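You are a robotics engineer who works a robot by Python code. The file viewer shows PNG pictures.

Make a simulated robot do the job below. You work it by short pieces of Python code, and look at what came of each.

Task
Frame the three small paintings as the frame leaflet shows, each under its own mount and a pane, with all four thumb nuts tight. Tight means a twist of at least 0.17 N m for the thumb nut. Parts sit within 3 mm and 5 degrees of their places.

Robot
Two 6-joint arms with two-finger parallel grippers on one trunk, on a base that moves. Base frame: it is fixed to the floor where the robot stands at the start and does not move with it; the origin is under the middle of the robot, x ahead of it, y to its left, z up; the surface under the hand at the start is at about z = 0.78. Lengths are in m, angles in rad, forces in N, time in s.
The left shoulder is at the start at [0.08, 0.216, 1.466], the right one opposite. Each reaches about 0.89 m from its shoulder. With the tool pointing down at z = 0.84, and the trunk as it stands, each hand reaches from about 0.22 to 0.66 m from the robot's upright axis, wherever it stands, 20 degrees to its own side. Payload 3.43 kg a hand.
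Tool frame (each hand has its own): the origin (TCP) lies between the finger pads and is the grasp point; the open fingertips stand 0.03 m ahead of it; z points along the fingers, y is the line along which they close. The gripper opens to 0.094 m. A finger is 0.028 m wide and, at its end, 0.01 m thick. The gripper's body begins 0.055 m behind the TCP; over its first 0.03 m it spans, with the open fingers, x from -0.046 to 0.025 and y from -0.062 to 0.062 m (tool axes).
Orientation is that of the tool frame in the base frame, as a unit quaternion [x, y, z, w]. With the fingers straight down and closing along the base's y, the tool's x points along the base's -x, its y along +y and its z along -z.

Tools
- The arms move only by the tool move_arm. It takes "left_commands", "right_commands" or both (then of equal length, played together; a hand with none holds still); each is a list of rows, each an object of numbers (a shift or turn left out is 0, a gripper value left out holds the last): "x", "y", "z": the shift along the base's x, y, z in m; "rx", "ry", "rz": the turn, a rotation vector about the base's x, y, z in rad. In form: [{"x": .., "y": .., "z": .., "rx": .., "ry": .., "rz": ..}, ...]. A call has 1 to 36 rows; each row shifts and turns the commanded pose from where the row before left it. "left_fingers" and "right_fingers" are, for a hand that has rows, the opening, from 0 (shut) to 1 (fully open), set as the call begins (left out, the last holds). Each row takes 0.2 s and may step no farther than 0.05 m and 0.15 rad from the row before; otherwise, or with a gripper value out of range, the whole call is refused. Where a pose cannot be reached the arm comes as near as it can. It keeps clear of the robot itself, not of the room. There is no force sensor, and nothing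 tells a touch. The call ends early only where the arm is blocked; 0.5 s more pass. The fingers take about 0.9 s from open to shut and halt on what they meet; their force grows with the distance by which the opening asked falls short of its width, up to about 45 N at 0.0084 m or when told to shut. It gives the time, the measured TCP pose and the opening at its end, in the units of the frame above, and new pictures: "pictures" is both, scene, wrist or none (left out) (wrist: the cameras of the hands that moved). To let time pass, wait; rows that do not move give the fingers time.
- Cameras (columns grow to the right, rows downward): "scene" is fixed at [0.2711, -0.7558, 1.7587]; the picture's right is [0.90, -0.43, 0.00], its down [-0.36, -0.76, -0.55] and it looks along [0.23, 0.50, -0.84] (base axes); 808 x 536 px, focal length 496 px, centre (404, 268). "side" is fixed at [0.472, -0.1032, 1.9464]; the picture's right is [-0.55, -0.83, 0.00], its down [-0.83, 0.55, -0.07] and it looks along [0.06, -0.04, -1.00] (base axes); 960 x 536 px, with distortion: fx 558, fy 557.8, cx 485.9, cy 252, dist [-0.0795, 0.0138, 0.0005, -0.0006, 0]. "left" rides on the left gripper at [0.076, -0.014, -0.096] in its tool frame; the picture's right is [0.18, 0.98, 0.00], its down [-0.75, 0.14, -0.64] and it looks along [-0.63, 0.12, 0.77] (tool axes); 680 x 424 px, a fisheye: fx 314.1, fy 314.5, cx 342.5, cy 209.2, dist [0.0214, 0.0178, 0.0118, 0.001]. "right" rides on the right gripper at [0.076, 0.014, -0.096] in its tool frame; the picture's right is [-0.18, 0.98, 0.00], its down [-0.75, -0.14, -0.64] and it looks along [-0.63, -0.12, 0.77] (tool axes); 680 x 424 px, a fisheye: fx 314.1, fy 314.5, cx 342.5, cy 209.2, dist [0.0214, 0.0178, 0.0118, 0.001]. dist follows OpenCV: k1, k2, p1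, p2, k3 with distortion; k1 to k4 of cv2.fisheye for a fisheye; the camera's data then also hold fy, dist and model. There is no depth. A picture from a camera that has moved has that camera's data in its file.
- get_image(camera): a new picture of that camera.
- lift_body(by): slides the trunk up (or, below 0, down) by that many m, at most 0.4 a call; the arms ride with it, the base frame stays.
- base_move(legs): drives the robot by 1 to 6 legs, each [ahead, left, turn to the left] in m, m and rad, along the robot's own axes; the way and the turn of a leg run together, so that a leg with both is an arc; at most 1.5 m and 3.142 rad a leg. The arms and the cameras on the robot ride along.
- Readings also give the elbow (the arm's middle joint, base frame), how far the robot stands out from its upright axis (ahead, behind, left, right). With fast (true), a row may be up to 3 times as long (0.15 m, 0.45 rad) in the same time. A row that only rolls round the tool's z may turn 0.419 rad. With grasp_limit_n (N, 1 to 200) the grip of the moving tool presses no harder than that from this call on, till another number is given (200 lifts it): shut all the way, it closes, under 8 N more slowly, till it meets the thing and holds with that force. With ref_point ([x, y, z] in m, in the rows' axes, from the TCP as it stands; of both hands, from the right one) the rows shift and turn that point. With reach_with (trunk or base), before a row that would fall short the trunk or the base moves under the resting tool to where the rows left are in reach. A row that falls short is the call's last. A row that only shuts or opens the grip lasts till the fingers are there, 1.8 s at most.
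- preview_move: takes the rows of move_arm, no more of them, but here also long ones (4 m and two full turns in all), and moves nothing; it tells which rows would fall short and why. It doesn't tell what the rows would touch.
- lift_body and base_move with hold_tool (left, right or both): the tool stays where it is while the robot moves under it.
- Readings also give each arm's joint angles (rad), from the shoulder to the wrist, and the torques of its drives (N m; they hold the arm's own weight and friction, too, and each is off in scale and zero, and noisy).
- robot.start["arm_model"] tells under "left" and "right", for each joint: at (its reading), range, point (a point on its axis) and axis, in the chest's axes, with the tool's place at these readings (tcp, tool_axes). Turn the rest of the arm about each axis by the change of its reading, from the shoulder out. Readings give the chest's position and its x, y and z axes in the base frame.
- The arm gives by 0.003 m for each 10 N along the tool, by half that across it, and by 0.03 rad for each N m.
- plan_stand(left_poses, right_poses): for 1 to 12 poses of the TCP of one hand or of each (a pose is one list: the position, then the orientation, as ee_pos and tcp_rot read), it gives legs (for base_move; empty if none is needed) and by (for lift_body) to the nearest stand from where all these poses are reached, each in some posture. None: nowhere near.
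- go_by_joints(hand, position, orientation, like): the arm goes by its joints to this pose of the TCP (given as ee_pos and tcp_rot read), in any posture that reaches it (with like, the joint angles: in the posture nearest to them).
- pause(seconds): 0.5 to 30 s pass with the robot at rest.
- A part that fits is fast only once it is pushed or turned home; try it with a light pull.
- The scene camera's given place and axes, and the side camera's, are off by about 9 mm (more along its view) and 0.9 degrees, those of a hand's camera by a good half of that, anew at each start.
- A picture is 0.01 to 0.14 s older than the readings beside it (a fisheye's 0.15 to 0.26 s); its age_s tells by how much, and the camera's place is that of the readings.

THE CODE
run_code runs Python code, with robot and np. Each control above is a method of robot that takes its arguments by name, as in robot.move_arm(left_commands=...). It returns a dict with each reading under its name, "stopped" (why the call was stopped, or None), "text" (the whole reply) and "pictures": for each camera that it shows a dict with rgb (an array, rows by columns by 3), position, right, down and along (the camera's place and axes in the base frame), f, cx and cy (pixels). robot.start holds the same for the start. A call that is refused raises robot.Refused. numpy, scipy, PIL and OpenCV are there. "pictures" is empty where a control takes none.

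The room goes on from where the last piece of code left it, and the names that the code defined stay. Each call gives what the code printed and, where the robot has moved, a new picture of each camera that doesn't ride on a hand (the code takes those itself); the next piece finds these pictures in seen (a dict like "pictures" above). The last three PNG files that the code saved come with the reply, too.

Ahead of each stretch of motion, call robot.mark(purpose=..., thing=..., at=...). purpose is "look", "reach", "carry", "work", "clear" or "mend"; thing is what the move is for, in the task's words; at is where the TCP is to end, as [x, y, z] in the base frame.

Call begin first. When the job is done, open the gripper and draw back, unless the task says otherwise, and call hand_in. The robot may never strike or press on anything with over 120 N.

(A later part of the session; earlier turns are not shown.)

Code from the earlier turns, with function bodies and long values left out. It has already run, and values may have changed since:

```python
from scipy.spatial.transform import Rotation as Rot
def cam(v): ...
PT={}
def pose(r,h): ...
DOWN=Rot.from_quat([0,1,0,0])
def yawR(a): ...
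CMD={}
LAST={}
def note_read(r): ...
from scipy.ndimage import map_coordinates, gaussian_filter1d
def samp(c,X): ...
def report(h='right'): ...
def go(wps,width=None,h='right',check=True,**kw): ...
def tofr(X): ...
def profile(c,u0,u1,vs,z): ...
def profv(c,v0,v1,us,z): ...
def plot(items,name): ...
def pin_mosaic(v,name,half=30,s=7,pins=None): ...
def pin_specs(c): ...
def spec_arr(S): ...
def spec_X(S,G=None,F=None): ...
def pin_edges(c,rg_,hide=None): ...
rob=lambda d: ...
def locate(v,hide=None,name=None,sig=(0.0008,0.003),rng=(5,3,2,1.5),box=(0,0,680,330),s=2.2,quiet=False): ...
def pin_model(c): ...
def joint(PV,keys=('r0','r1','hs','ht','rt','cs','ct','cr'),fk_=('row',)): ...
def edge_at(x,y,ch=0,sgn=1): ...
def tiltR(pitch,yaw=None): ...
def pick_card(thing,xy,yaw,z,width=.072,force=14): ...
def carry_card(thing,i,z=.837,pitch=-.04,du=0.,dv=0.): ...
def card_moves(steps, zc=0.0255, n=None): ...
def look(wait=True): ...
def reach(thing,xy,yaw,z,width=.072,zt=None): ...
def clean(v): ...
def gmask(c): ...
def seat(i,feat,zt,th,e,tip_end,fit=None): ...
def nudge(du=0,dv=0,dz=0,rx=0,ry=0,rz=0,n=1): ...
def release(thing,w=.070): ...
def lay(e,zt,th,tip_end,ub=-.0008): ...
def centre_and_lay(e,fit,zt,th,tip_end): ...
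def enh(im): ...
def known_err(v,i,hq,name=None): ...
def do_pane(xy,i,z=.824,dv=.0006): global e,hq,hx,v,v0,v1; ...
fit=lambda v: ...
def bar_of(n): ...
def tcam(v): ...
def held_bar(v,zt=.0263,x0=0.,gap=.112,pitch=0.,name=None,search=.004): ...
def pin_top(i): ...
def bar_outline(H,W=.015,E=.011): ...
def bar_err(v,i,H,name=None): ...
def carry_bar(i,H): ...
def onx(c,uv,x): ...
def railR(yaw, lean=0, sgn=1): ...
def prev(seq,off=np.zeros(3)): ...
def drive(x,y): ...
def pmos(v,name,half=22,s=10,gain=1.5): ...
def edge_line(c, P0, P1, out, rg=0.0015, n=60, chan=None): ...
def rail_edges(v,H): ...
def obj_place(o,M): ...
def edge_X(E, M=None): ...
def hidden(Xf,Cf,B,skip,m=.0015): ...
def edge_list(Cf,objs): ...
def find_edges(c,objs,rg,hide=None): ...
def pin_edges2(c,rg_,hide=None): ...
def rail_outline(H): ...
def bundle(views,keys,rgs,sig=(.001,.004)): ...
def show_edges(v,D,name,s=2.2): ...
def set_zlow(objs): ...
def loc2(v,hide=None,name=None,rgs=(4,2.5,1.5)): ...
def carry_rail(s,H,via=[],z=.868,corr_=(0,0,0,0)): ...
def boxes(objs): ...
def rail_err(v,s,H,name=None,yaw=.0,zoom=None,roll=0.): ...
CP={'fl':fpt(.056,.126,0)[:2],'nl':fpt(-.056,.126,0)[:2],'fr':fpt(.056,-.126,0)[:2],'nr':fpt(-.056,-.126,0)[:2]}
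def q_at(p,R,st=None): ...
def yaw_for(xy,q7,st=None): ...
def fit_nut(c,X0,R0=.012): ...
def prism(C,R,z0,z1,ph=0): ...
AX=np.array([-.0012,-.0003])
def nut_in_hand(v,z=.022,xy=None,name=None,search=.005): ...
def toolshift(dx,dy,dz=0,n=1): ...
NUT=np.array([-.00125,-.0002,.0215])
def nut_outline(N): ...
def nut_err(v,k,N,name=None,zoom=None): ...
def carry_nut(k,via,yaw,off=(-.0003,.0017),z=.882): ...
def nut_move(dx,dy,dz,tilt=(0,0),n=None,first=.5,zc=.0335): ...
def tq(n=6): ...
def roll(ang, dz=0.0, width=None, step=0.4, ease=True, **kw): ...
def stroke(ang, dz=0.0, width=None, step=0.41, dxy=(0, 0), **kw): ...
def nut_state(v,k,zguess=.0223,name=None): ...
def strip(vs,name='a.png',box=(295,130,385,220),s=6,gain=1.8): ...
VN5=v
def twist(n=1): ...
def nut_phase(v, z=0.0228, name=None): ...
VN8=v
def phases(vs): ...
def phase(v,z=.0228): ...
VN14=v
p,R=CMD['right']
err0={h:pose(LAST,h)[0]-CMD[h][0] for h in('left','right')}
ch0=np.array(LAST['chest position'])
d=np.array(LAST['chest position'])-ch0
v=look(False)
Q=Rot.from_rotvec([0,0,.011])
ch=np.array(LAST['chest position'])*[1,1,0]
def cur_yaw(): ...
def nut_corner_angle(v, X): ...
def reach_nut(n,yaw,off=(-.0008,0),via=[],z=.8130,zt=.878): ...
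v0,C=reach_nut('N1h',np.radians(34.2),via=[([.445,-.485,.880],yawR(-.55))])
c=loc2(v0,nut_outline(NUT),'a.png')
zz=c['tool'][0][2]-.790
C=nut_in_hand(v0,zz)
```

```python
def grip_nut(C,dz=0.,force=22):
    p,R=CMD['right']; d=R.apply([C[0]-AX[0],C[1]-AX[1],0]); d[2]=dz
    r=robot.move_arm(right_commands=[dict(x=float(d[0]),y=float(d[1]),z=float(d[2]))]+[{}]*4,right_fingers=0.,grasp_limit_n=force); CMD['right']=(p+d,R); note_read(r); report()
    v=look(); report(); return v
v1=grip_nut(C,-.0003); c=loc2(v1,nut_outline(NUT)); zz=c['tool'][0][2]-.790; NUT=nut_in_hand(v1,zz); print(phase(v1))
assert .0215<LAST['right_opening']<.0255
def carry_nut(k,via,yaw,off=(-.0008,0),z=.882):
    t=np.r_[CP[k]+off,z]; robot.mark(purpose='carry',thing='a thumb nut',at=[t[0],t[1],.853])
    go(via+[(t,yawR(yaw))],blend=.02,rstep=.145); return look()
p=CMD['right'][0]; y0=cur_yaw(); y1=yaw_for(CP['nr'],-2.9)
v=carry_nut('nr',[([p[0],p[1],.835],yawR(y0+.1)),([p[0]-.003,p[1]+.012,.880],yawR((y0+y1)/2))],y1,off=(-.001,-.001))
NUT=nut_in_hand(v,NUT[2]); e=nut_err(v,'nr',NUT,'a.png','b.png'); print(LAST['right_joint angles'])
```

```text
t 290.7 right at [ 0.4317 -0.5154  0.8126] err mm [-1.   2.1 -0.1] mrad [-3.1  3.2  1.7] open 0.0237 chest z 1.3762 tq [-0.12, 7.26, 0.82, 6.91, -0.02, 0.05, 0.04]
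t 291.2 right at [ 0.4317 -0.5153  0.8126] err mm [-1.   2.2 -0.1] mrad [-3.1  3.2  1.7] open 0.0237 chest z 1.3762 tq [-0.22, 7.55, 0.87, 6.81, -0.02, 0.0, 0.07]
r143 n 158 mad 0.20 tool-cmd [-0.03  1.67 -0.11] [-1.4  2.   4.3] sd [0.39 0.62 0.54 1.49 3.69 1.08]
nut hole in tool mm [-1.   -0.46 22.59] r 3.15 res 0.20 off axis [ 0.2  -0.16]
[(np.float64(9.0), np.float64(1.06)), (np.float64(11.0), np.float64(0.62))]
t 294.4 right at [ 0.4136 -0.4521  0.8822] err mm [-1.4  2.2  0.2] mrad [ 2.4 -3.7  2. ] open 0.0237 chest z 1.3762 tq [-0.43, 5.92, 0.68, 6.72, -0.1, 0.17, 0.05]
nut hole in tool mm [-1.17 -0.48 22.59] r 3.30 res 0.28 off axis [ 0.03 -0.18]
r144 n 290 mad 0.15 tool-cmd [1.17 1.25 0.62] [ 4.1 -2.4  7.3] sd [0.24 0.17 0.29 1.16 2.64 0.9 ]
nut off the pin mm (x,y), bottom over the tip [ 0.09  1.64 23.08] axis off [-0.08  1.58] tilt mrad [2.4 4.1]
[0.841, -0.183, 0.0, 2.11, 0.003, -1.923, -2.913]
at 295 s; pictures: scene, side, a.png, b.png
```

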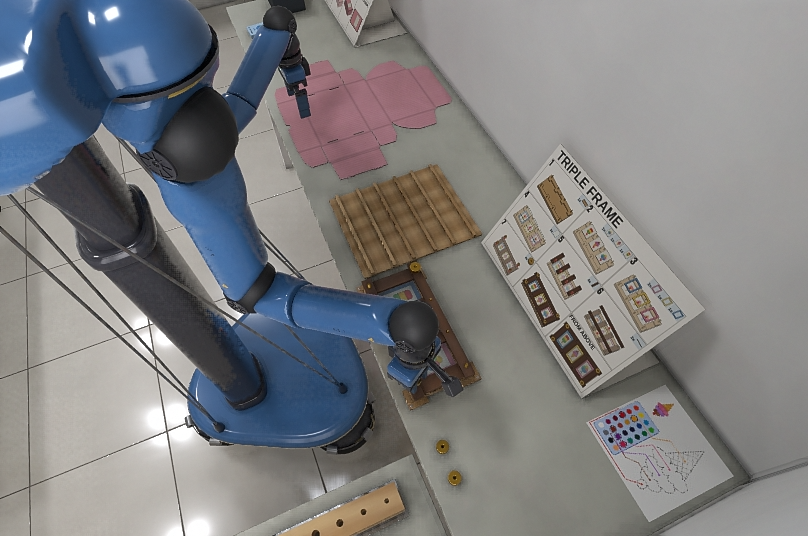

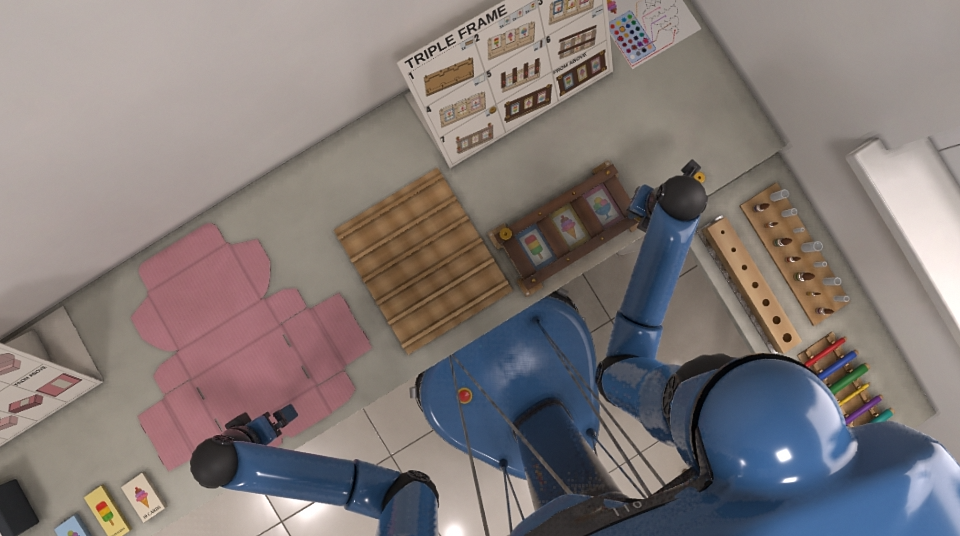

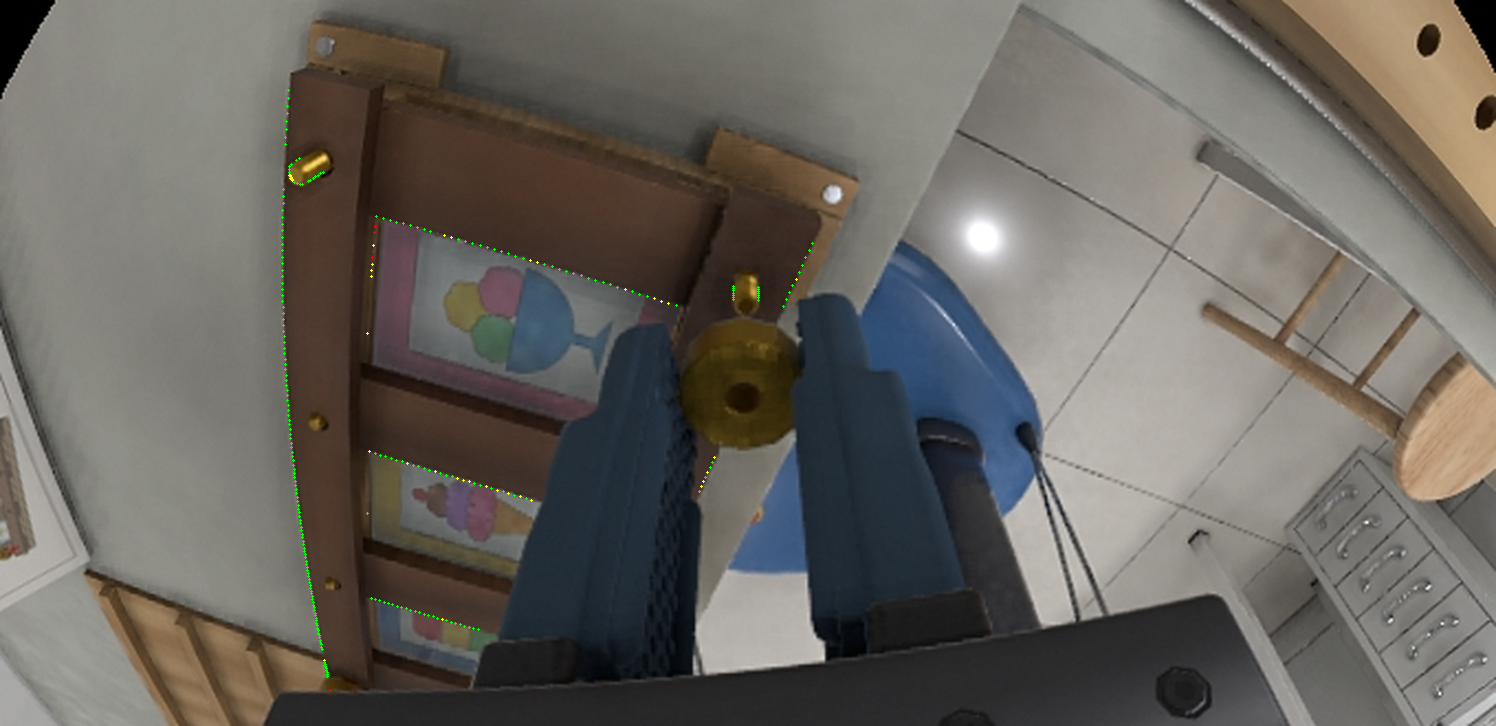

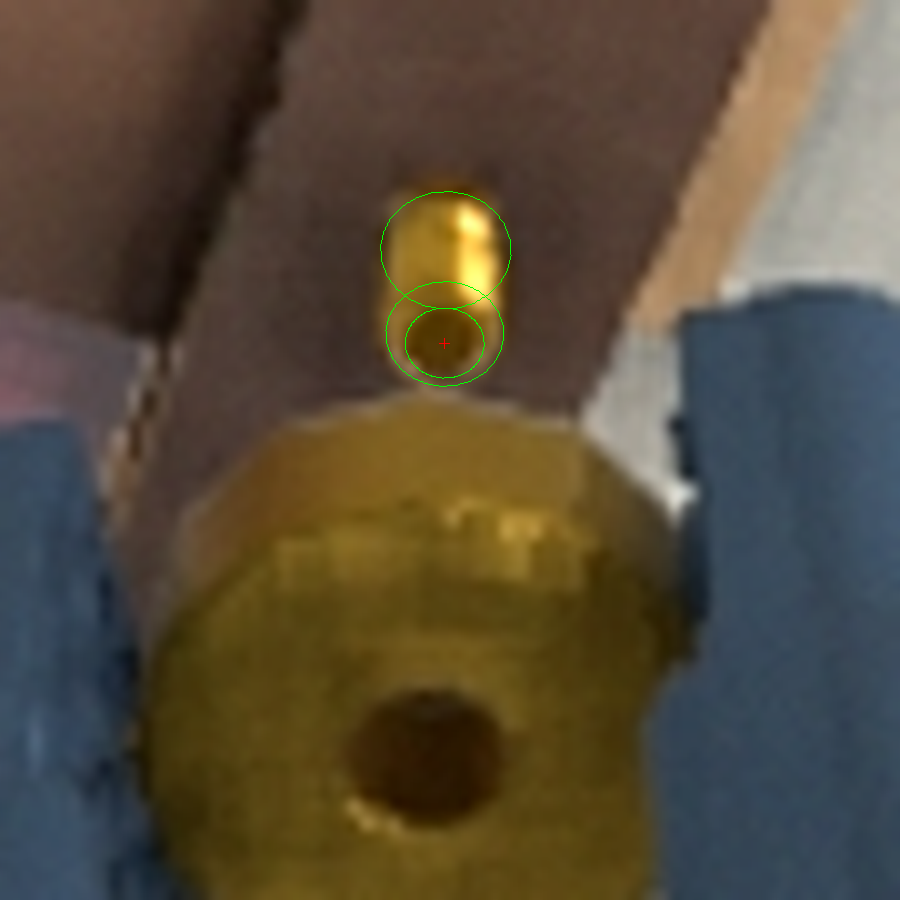

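```python
nut_move(-.0001,-.0016,-.0215,tilt=(.001,.003),zc=NUT[2]+.012)
v=look(); e=nut_err(v,'nr',NUT); report()
```

```text
t 296.1 right at [ 0.4131 -0.4553  0.8614] err mm [-1.8  0.5  0.9] mrad [-3.2  0.3  2. ] open 0.0237 chest z 1.3762 tq [0.25, 5.74, 0.84, 7.25, -0.09, 0.02, 0.03]
r145 n 262 mad 0.16 tool-cmd [0.94 0.83 0.22] [-0.4  3.5  6.2] sd [0.25 0.15 0.28 1.24 2.57 1.15]
nut off the pin mm (x,y), bottom over the tip [-0.44 -0.53  1.17] axis off [-0.61 -0.59] tilt mrad [-4.4 -3.4]
t 296.6 right at [ 0.4131 -0.4555  0.8615] err mm [-1.8  0.3  1. ] mrad [-3.2  0.3  2. ] open 0.0237 chest z 1.3762 tq [-0.25, 5.56, 0.97, 7.01, -0.04, 0.11, 0.05]
at 297 s; pictures: scene, side
```

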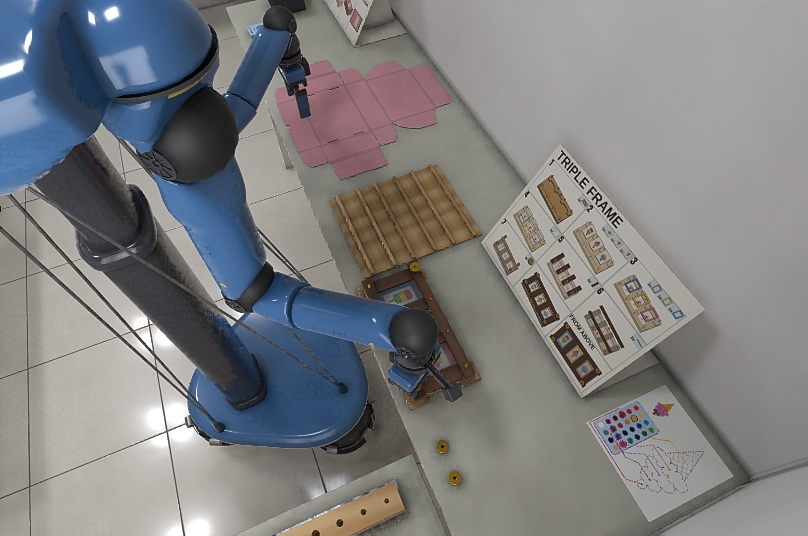

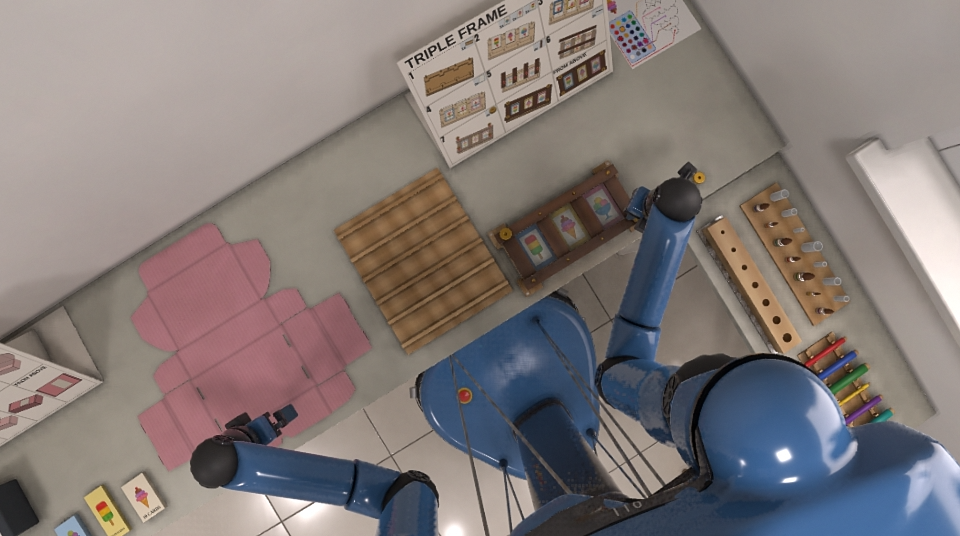

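```python
robot.mark(purpose='work',thing='a thumb nut',at=[CP['nr'][0],CP['nr'][1],.849])
nut_move(.0004,.0004,-.0064,tilt=(-.002,-.001),first=.15,n=4,zc=NUT[2]+.012)
v=look(); e=nut_err(v,'nr',NUT); report(); nut_in_hand(v,NUT[2]); print(phase(v),LAST['right_joint angles'])
```

```text
t 298.2 right at [ 0.4139 -0.4539  0.8548] err mm [-1.4  1.5  0.7] mrad [-2.5  1.3  2. ] open 0.0237 chest z 1.3763 tq [0.89, 5.83, 0.9, 7.0, -0.49, 0.07, 0.02]
r146 n 247 mad 0.12 tool-cmd [ 1.02  1.53 -0.34] [0.2 5.  6. ] sd [0.22 0.15 0.26 1.2  2.57 1.13]
nut off the pin mm (x,y), bottom over the tip [-0.01  0.59 -5.79] axis off [-0.18  0.53] tilt mrad [-4.  -1.8]
t 298.7 right at [ 0.4139 -0.4539  0.8548] err mm [-1.4  1.5  0.7] mrad [-2.5  1.3  2. ] open 0.0237 chest z 1.3762 tq [0.69, 5.6, 0.76, 7.08, -0.65, 0.2, 0.05]
nut hole in tool mm [-1.19 -0.43 22.59] r 3.33 res 0.08 off axis [ 0.01 -0.13]
[(np.float64(10.0), np.float64(1.14)), (np.float64(12.25), np.float64(0.79))] [0.841, -0.199, 0.0, 2.03, -0.002, -1.827, -2.915]
at 299 s; pictures: scene, side
```

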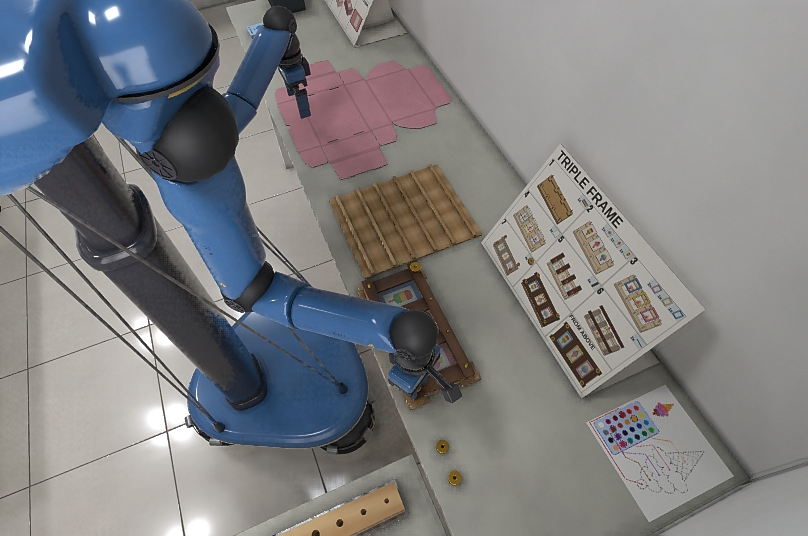

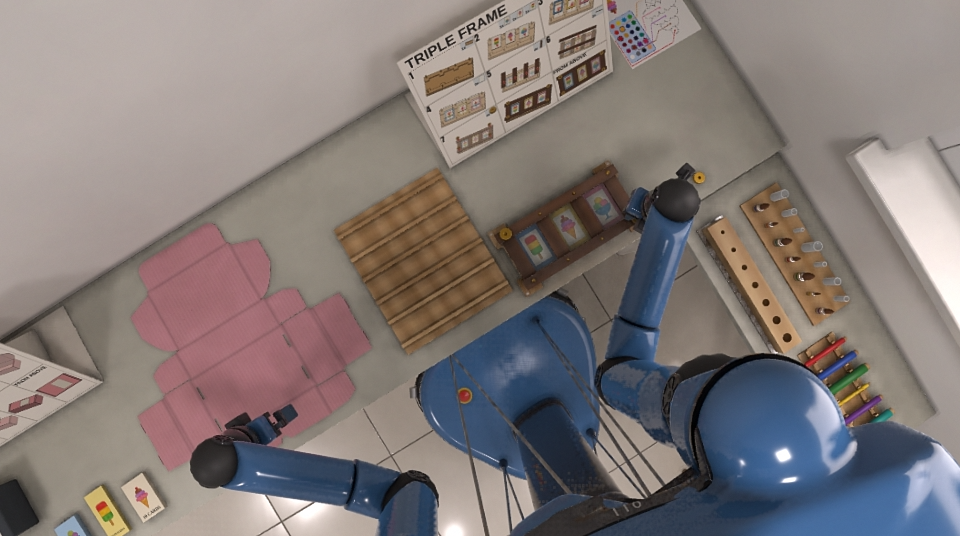

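```python
TURN={'nr':0.}
def run_stroke(k,ang,dz=None,**kw):
    stroke(ang,-ang*.00125/(2*np.pi) if dz is None else dz,**kw); TURN[k]+=ang; print('turned so far %.2f rad'%TURN[k])
run_stroke('nr',5.82,-.0013,dxy=(.0002,.0002))
v=look(); report(); X=nut_state(v,'nr',NUT[2]); print(phase(v)); phases(['r146',v])
```

```text
t 302.2 right at [ 0.4144 -0.4538  0.8526] err mm [-1.1  1.4 -0.2] mrad [ 1.4 -0.9  1. ] open 0.0237 chest z 1.3762 tq [0.93, 7.05, 1.05, 7.96, -0.33, 0.38, 0.04]
q7 2.902
turned so far 5.82 rad
t 302.7 right at [ 0.4146 -0.4538  0.8529] err mm [-0.9  1.4  0.1] mrad [-0.5 -0.3  1. ] open 0.0237 chest z 1.3762 tq [0.34, 6.95, 0.86, 8.1, -0.14, 0.39, 0.0]
r147 n 362 mad 0.21 tool-cmd [ 1.19  1.65 -1.08] [ 3.8 -1.9  0.3] sd [0.24 0.11 0.24 0.99 2.27 0.88]
nut hole in tool mm [-1.05 -0.49 22.59] r 3.64 res 0.26 off axis [ 0.15 -0.19]
nut top by the ray 0.8298, if held at the guess 0.8291; seated would be 0.8260; lateral miss 0.62 mm
[(np.float64(9.0), np.float64(1.18)), (np.float64(10.5), np.float64(0.47))]
at 303 s; pictures: scene, side, a.png
```

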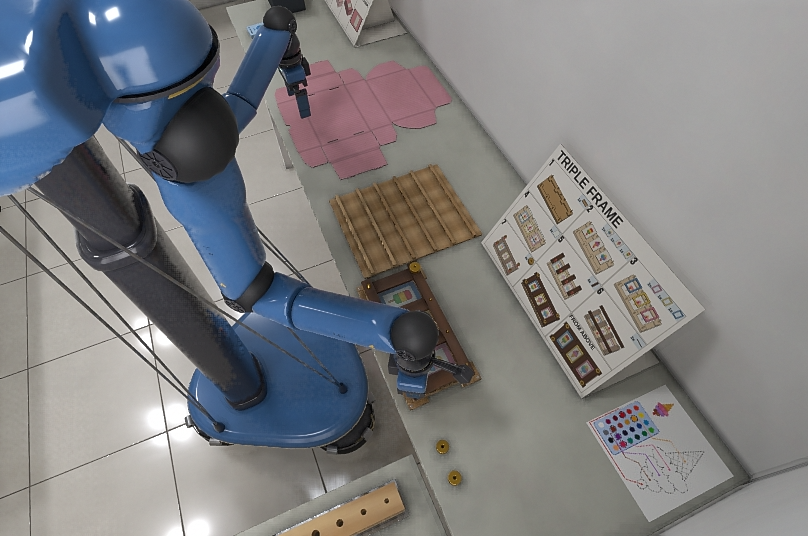

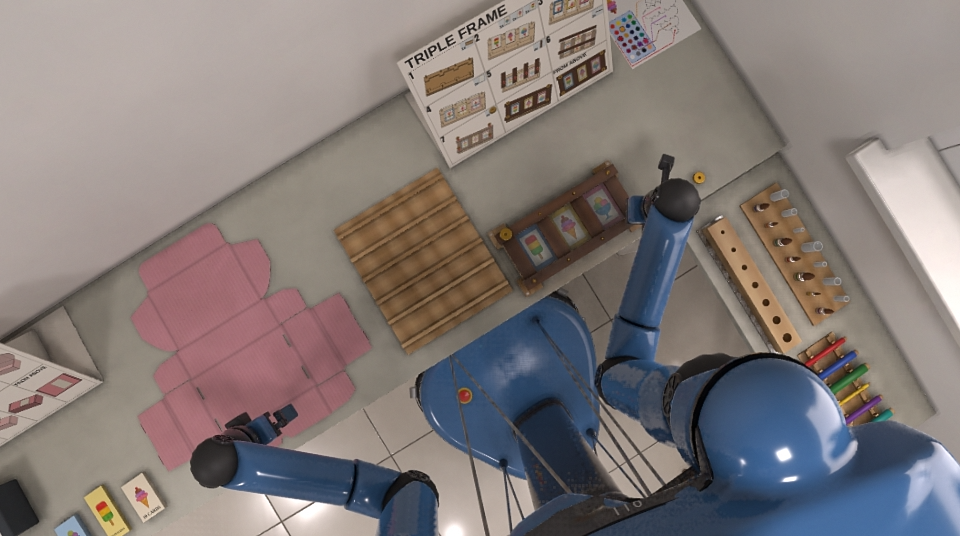

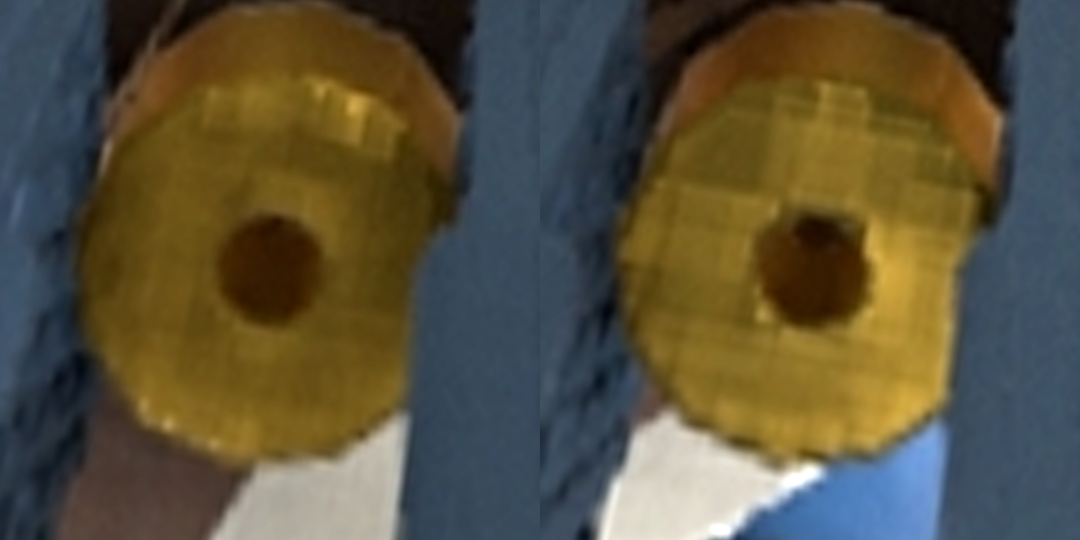

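```python
VQ=[v]
stroke(-np.radians(335),-.0005,width=.033)
run_stroke('nr',5.82,width=0,grasp_limit_n=16)
v=look(); report(); X=nut_state(v,'nr',NUT[2]); print(phase(v)); VQ.append(v); phases([VN5,v,VN8])
```

```text
t 306.9 right at [ 0.4127 -0.4531  0.8529] err mm [-2.8  2.1  0.6] mrad [ 2.5 -6.2  0.2] open 0.0327 chest z 1.3762 tq [-0.51, 5.48, 0.7, 6.55, -0.13, 0.02, 0.06]
q7 -2.943
t 311.5 right at [ 0.4135 -0.4547  0.8522] err mm [-2.   0.5  1.1] mrad [ 4.2 -5.9 -1.1] open 0.0230 chest z 1.3762 tq [0.7, 5.22, 0.76, 7.08, -0.51, 0.39, 0.1]
q7 2.878
turned so far 11.64 rad
t 312.0 right at [ 0.4135 -0.4547  0.8522] err mm [-2.   0.5  1.1] mrad [ 4.2 -5.9 -1.1] open 0.0230 chest z 1.3762 tq [0.63, 5.53, 0.67, 7.0, -0.65, 0.31, 0.06]
r148 n 367 mad 0.20 tool-cmd [ 1.3   1.37 -0.1 ] [ 6.9 -6.7 -1.6] sd [0.22 0.1  0.22 0.91 2.2  0.84]
nut hole in tool mm [-1.12 -0.26 22.59] r 3.61 res 0.23 off axis [0.08 0.04]
nut top by the ray 0.8287, if held at the guess 0.8285; seated would be 0.8260; lateral miss 0.37 mm
[(np.float64(11.25), np.float64(1.45)), (np.float64(-11.75), np.float64(0.59))]
at 312 s; pictures: scene, side, a.png
```

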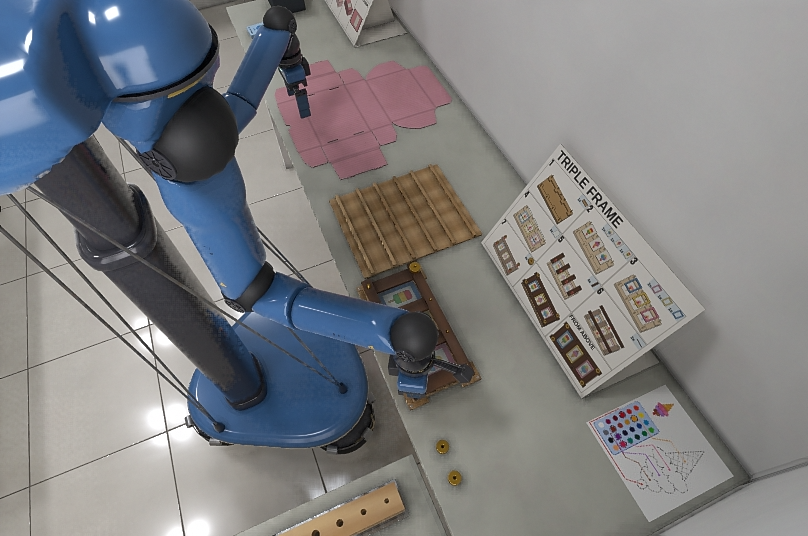

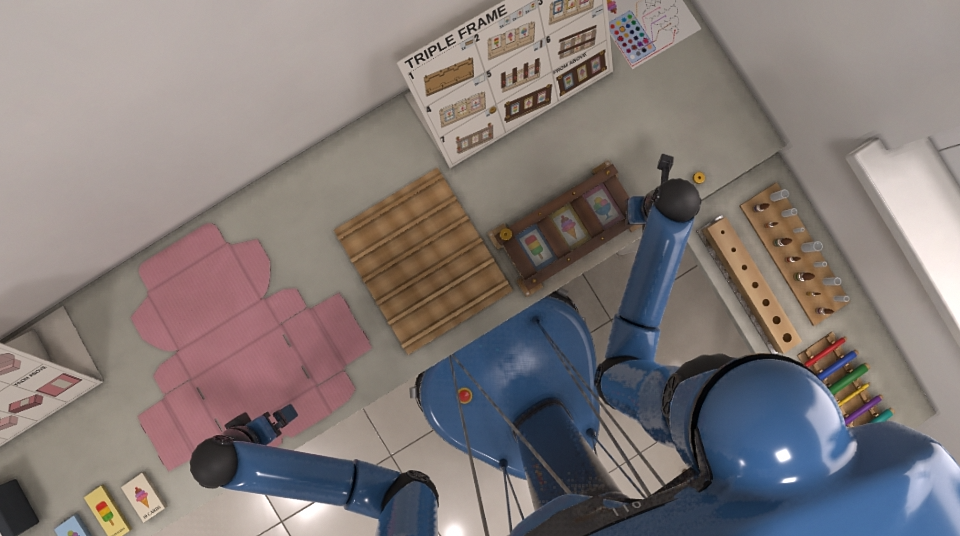

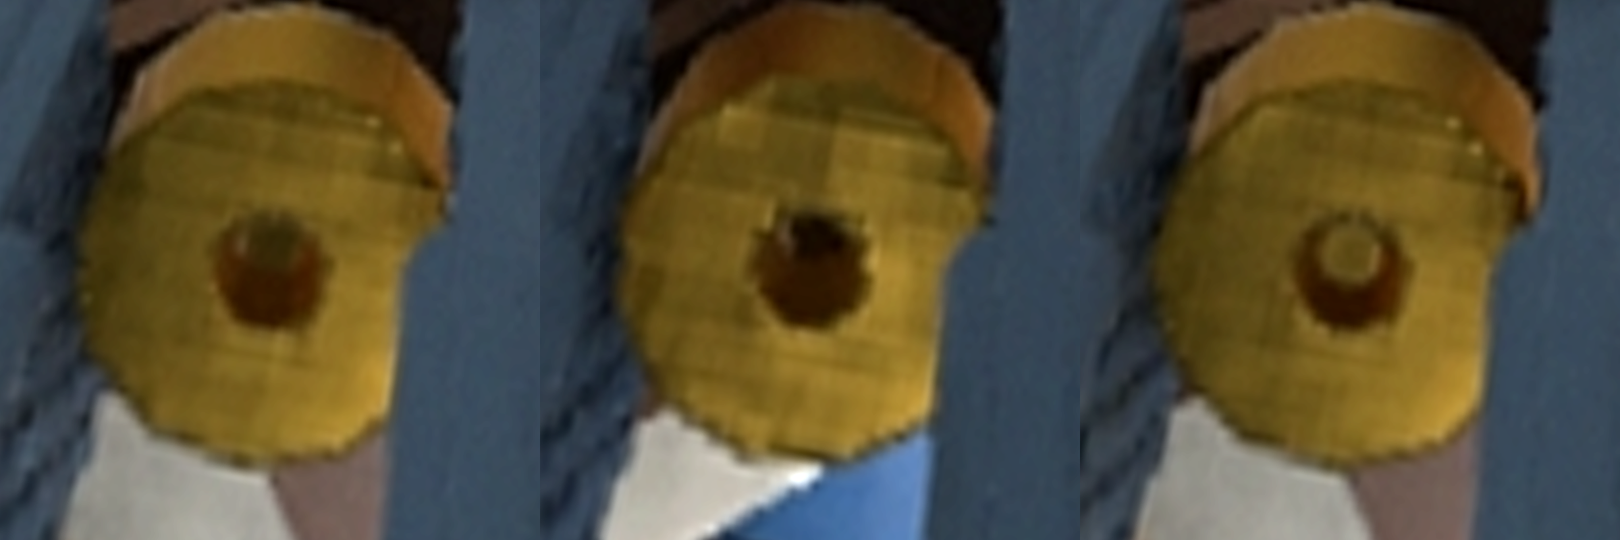

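```python
stroke(-np.radians(307.5),0,width=.033)
run_stroke('nr',2.88-LAST['right_joint angles'][6],width=0,grasp_limit_n=16)
v=look(); report(); X=nut_state(v,'nr',NUT[2]); print(phase(v)); VQ.append(v); phases([VN5,v,VN8])
```

```text
t 316.0 right at [ 0.4144 -0.4534  0.8499] err mm [-1.1  1.8 -1.2] mrad [-3.5 -2.1  2.6] open 0.0333 chest z 1.3762 tq [0.46, 5.46, 0.74, 6.87, 0.0, 0.18, 0.06]
q7 -2.489
t 320.4 right at [ 0.415  -0.4528  0.8504] err mm [-0.5  2.4  0.3] mrad [ 1.1 -9.2  1. ] open 0.0240 chest z 1.3763 tq [1.21, 4.73, 0.99, 7.1, -0.68, 0.05, 0.11]
q7 2.876
turned so far 17.01 rad
t 320.9 right at [ 0.415  -0.4528  0.8504] err mm [-0.5  2.4  0.3] mrad [  0.5 -11.1   1. ] open 0.0240 chest z 1.3762 tq [1.0, 4.94, 0.75, 7.01, -0.7, 0.05, 0.04]
r149 n 356 mad 0.20 tool-cmd [ 1.74  1.06 -0.41] [  3.8 -10.5   1.2] sd [0.22 0.11 0.22 0.9  2.23 0.83]
nut hole in tool mm [-1.84 -0.48 22.59] r 3.79 res 0.31 off axis [-0.64 -0.18]
nut top by the ray 0.8275, if held at the guess 0.8271; seated would be 0.8260; lateral miss 0.53 mm
[(np.float64(-4.0), np.float64(0.78)), (np.float64(-3.25), np.float64(0.32))]
at 321 s; pictures: scene, side, a.png
```

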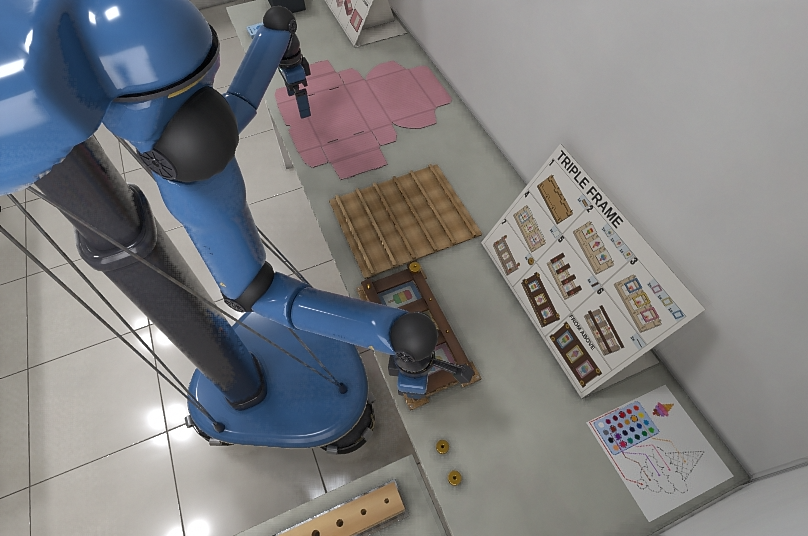

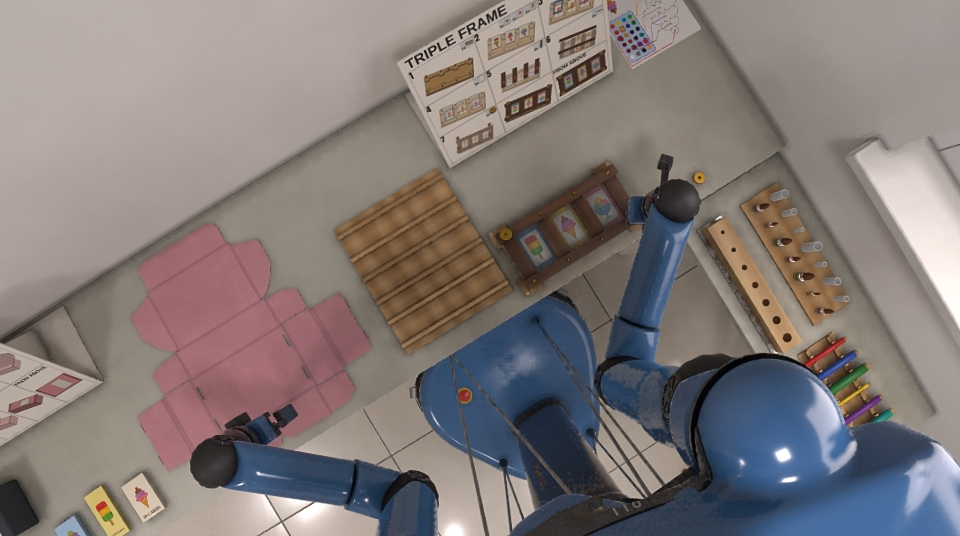

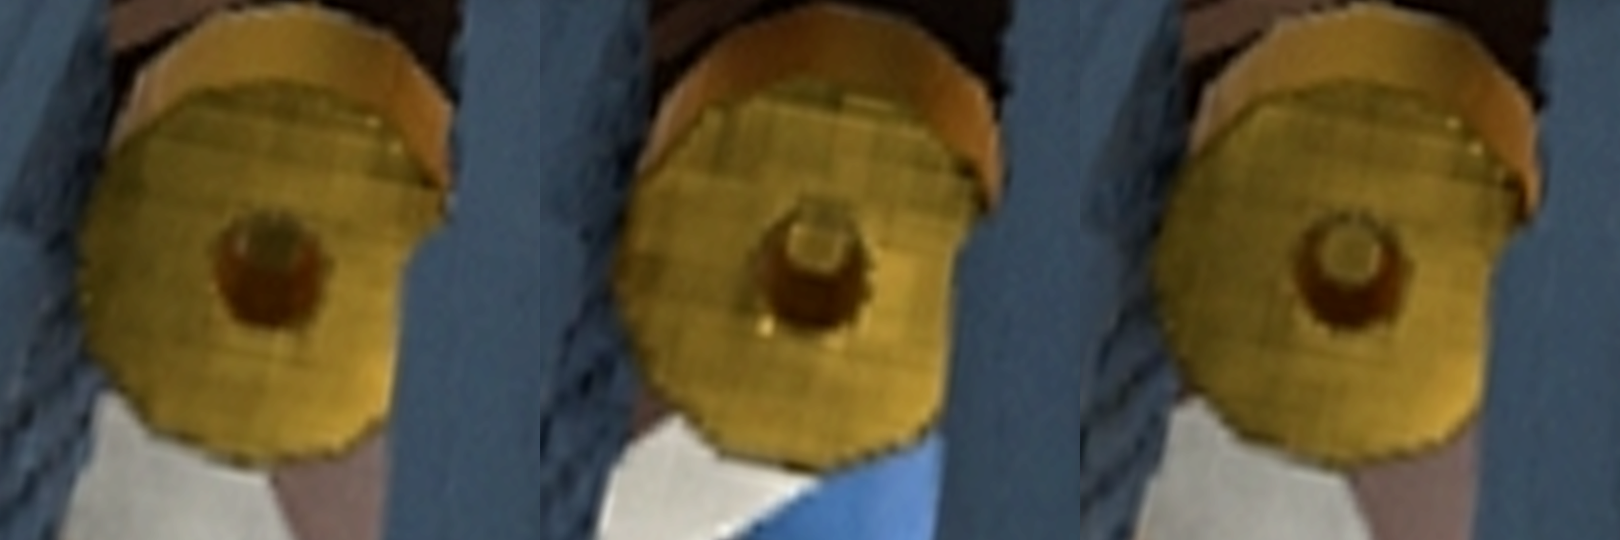

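```python
stroke(-np.radians(326),.0002,width=.033,dxy=(.0002,.0002))
run_stroke('nr',2.88-LAST['right_joint angles'][6],width=0,grasp_limit_n=16)
T_=twist(); v=look(False); report(); X=nut_state(v,'nr',NUT[2]); print(T_,phase(v)); VQ.append(v); phases([VN8,v,VN14])
```

```text
t 324.9 right at [ 0.4142 -0.4532  0.8493] err mm [-1.5  1.8 -1. ] mrad [-5.2 -6.2  4.2] open 0.0327 chest z 1.3762 tq [0.3, 4.95, 0.77, 7.37, 0.03, 0.18, 0.1]
q7 -2.813
t 329.3 right at [ 0.4133 -0.454   0.8494] err mm [-2.4  1.   0.3] mrad [ 0.3 -4.8 -4. ] open 0.0225 chest z 1.3754 tq [0.84, 5.7, 0.87, 6.89, -0.51, 0.37, 0.09]
q7 2.889
turned so far 22.70 rad
t 329.9 right at [ 0.4132 -0.454   0.8494] err mm [-2.5  1.   0.3] mrad [ 0.3 -4.8 -6. ] open 0.0224 chest z 1.3754 tq [0.7, 5.53, 0.77, 7.05, -0.59, 0.35, 0.03]
r150 n 346 mad 0.22 tool-cmd [ 1.32  1.07 -0.89] [ 2.  -4.9 -5.6] sd [0.23 0.1  0.22 0.94 2.25 0.89]
nut hole in tool mm [-1.78 -0.53 22.59] r 3.75 res 0.35 off axis [-0.58 -0.23]
nut top by the ray 0.8265, if held at the guess 0.8257; seated would be 0.8260; lateral miss 0.49 mm
[0.09, 0.03] [(np.float64(-5.0), np.float64(0.89)), (np.float64(-4.75), np.float64(0.32))]
at 330 s; pictures: scene, side, a.png
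```

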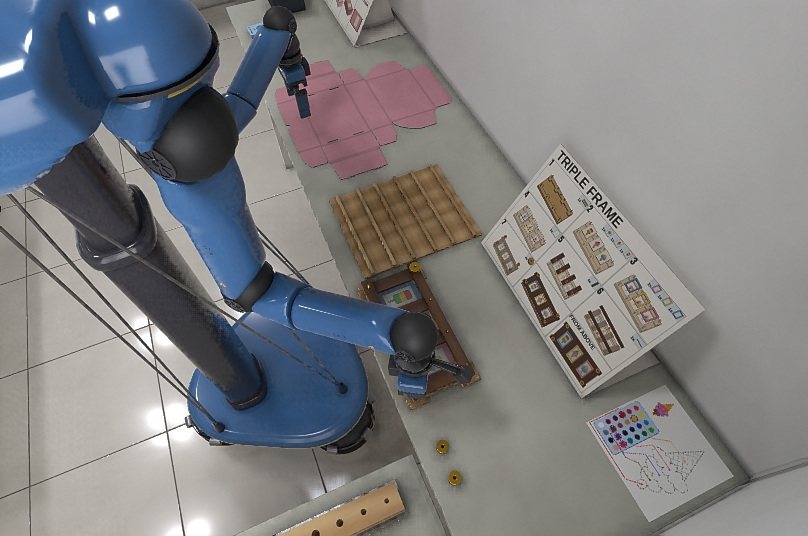

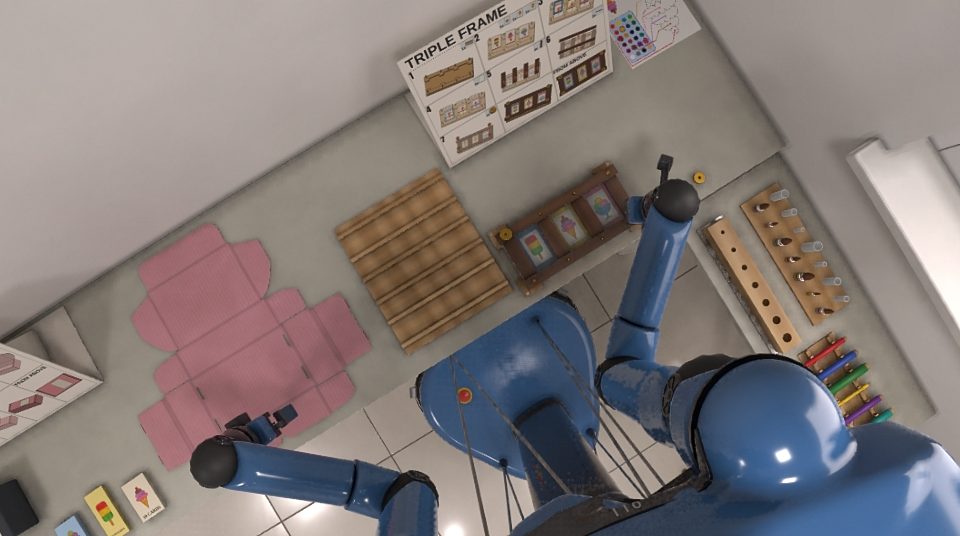

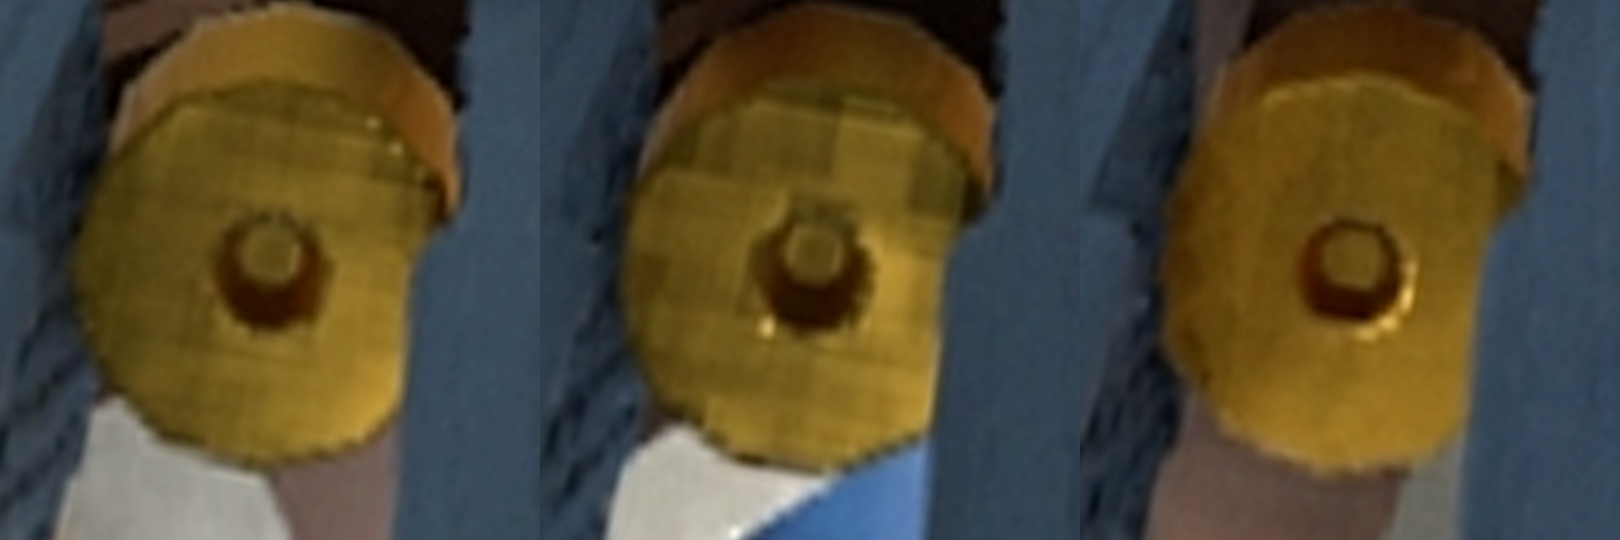

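```python
def feel(k,ang,**kw):
    run_stroke(k,ang,step=.3,**kw); T_=twist(1); est=(T_[0]-.088+T_[1]-.012)/2; print('twist readings',T_,'-> %.2f N m'%est,'opening',LAST['right_opening']); return est
stroke(-np.radians(270),.0002,width=.033,dxy=(.0001,.0002))
est=feel('nr',1.9,width=0,grasp_limit_n=16)
if est<.05: est=feel('nr',.5)
v=look(False); print(phase(v)); phases([VQ[-1],v,VN14])
```

```text
t 333.7 right at [ 0.4127 -0.4535  0.8491] err mm [-3.1  1.3 -0.2] mrad [0.2 0.1 4.2] open 0.0324 chest z 1.3750 tq [-0.63, 4.81, 0.77, 6.81, -0.13, 0.17, 0.08]
q7 -1.833
t 336.9 right at [ 0.4142 -0.4532  0.8487] err mm [-1.6  1.6 -0.3] mrad [ 2.9  2.8 -1.3] open 0.0228 chest z 1.3750 tq [0.84, 6.83, 0.71, 7.77, -0.51, 0.35, 0.13]
q7 0.075
turned so far 24.60 rad
twist readings [0.13, 0.07] -> 0.05 N m opening 0.0228
[(np.float64(-10.25), np.float64(1.41)), (np.float64(-6.000000000000001), np.float64(0.78))]
at 337 s; pictures: scene, side, a.png
```

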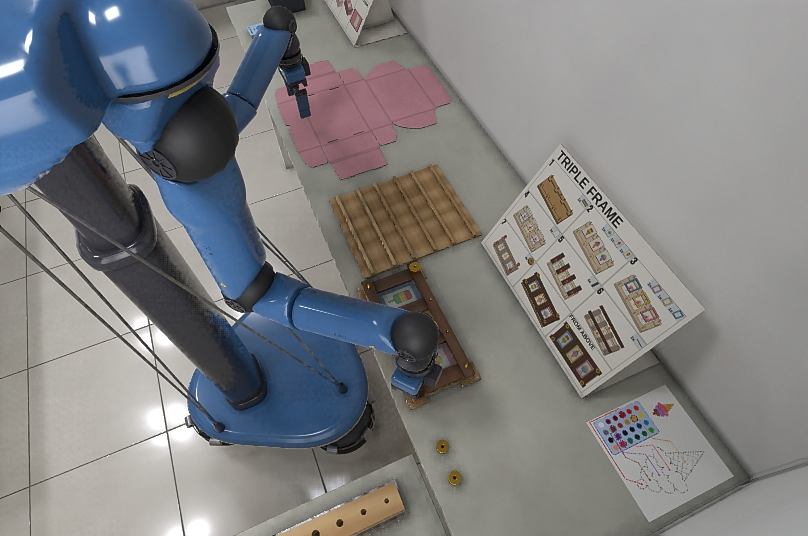

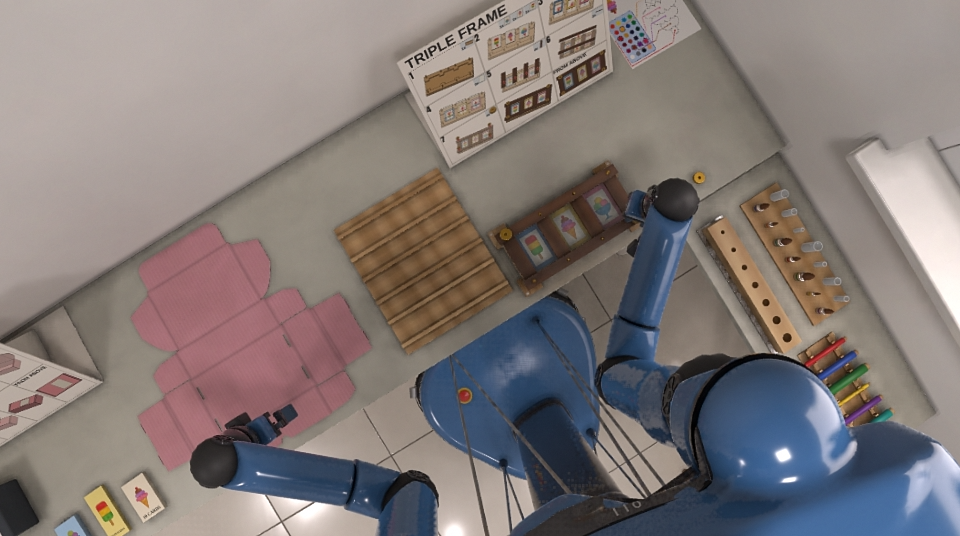

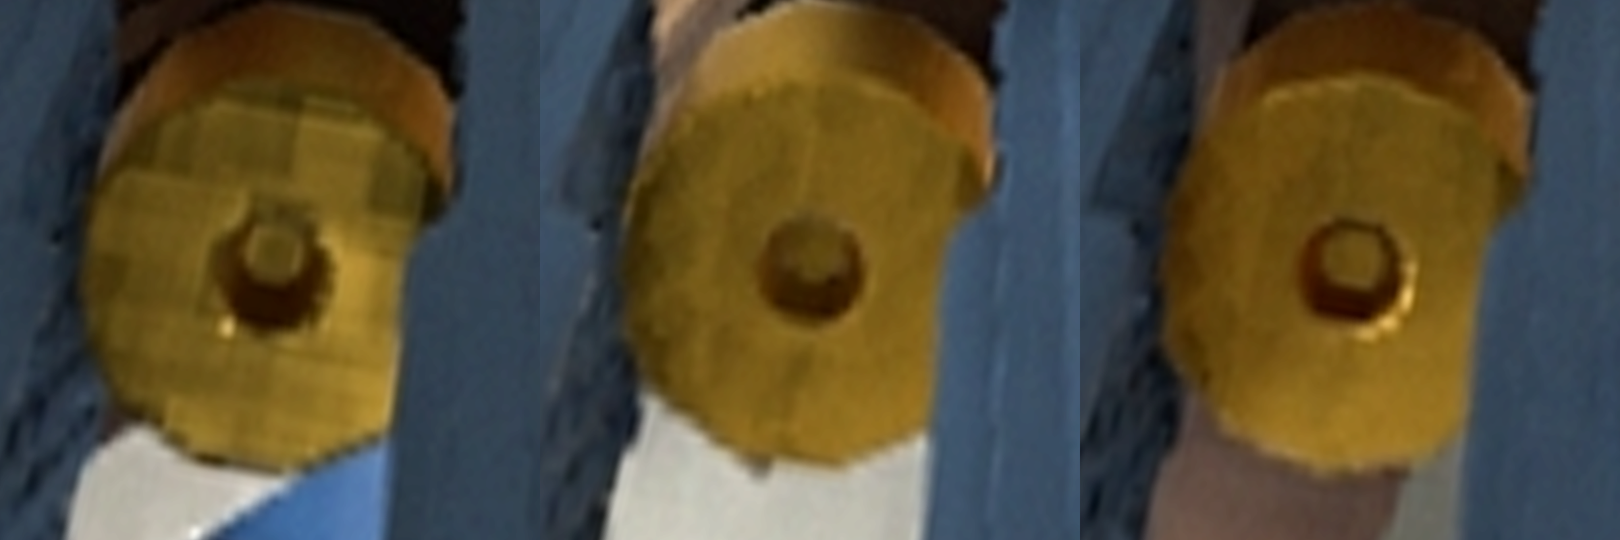

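```python
def tighten(k,first=.4,maxn=7,goal=.26):
    est=feel(k,first,width=0,grasp_limit_n=28); log=[(TURN[k],est)]
    while est<goal and len(log)<maxn and LAST['right_joint angles'][6]<2.5 and LAST['right_opening']<.0232:
        est=feel(k,.4 if est<.07 else .25 if est<.16 else .12); log.append((TURN[k],est))
    print(np.round(log,2).tolist()); return est
est=tighten('nr'); v2=look(False); print(phase(v2)); phases([v,v2,VN14]); report()
```

```text
t 338.4 right at [ 0.4144 -0.4531  0.8486] err mm [-1.4  1.7 -0.3] mrad [ 4.4  4.2 -0. ] open 0.0226 chest z 1.3750 tq [1.07, 6.63, 0.78, 7.75, -0.48, 0.37, 0.06]
q7 0.473
turned so far 25.00 rad
twist readings [0.06, 0.07] -> 0.02 N m opening 0.0226
t 339.6 right at [ 0.4146 -0.4532  0.8485] err mm [-1.2  1.6 -0.3] mrad [7.6 0.6 0.1] open 0.0226 chest z 1.3756 tq [0.54, 6.5, 0.72, 7.06, -0.68, 0.33, 0.07]
q7 0.871
turned so far 25.40 rad
twist readings [0.07, 0.08] -> 0.03 N m opening 0.0226
t 340.9 right at [ 0.4147 -0.4532  0.8485] err mm [-1.1  1.6 -0.2] mrad [7.2 4.  2.1] open 0.0226 chest z 1.3755 tq [1.11, 6.62, 0.72, 6.98, -0.57, 0.32, 0.1]
q7 1.269
turned so far 25.80 rad
twist readings [0.1, 0.1] -> 0.05 N m opening 0.0226
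t 342.1 right at [ 0.4142 -0.4543  0.847 ] err mm [-1.6  0.5 -1.6] mrad [ 9.  -0.9 -1.6] open 0.0226 chest z 1.3755 tq [1.1, 6.3, 0.73, 7.28, -0.58, 0.45, 0.1]
q7 1.67
turned so far 26.20 rad
twist readings [0.1, 0.06] -> 0.03 N m opening 0.0226
t 343.3 right at [ 0.4142 -0.4545  0.8469] err mm [-1.6  0.3 -1.7] mrad [ 6.4 -2.5 -3.6] open 0.0226 chest z 1.3756 tq [0.97, 5.11, 0.74, 7.07, -0.78, 0.13, 0.05]
q7 2.072
turned so far 26.60 rad
twist readings [0.05, 0.08] -> 0.02 N m opening 0.0226
t 344.5 right at [ 0.4141 -0.4546  0.8469] err mm [-1.7  0.2 -1.6] mrad [ 5.5 -5.3 -0.3] open 0.0226 chest z 1.3739 tq [1.14, 5.88, 0.85, 7.61, -0.78, -0.04, 0.1]
q7 2.47
turned so far 27.00 rad
twist readings [0.1, 0.05] -> 0.03 N m opening 0.0226
t 345.7 right at [ 0.414  -0.4548  0.8468] err mm [-1.8 -0.  -1.6] mrad [ 3.6 -7.8  0.6] open 0.0226 chest z 1.3753 tq [1.16, 6.32, 0.8, 8.36, -0.56, 0.46, 0.1]
q7 2.869
turned so far 27.40 rad
twist readings [0.1, 0.05] -> 0.03 N m opening 0.0226
[[25.0, 0.02], [25.4, 0.03], [25.8, 0.05], [26.2, 0.03], [26.6, 0.02], [27.0, 0.03], [27.4, 0.03]]
[(np.float64(2.25), np.float64(1.45)), (np.float64(-3.5), np.float64(0.54))]
t 346.2 right at [ 0.414  -0.4548  0.8468] err mm [-1.8 -0.  -1.6] mrad [ 3.6 -7.8  0.6] open 0.0226 chest z 1.3753 tq [0.9, 6.56, 0.77, 7.85, -0.61, 0.34, 0.05]
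at 346 s; pictures: scene, side, a.png
```

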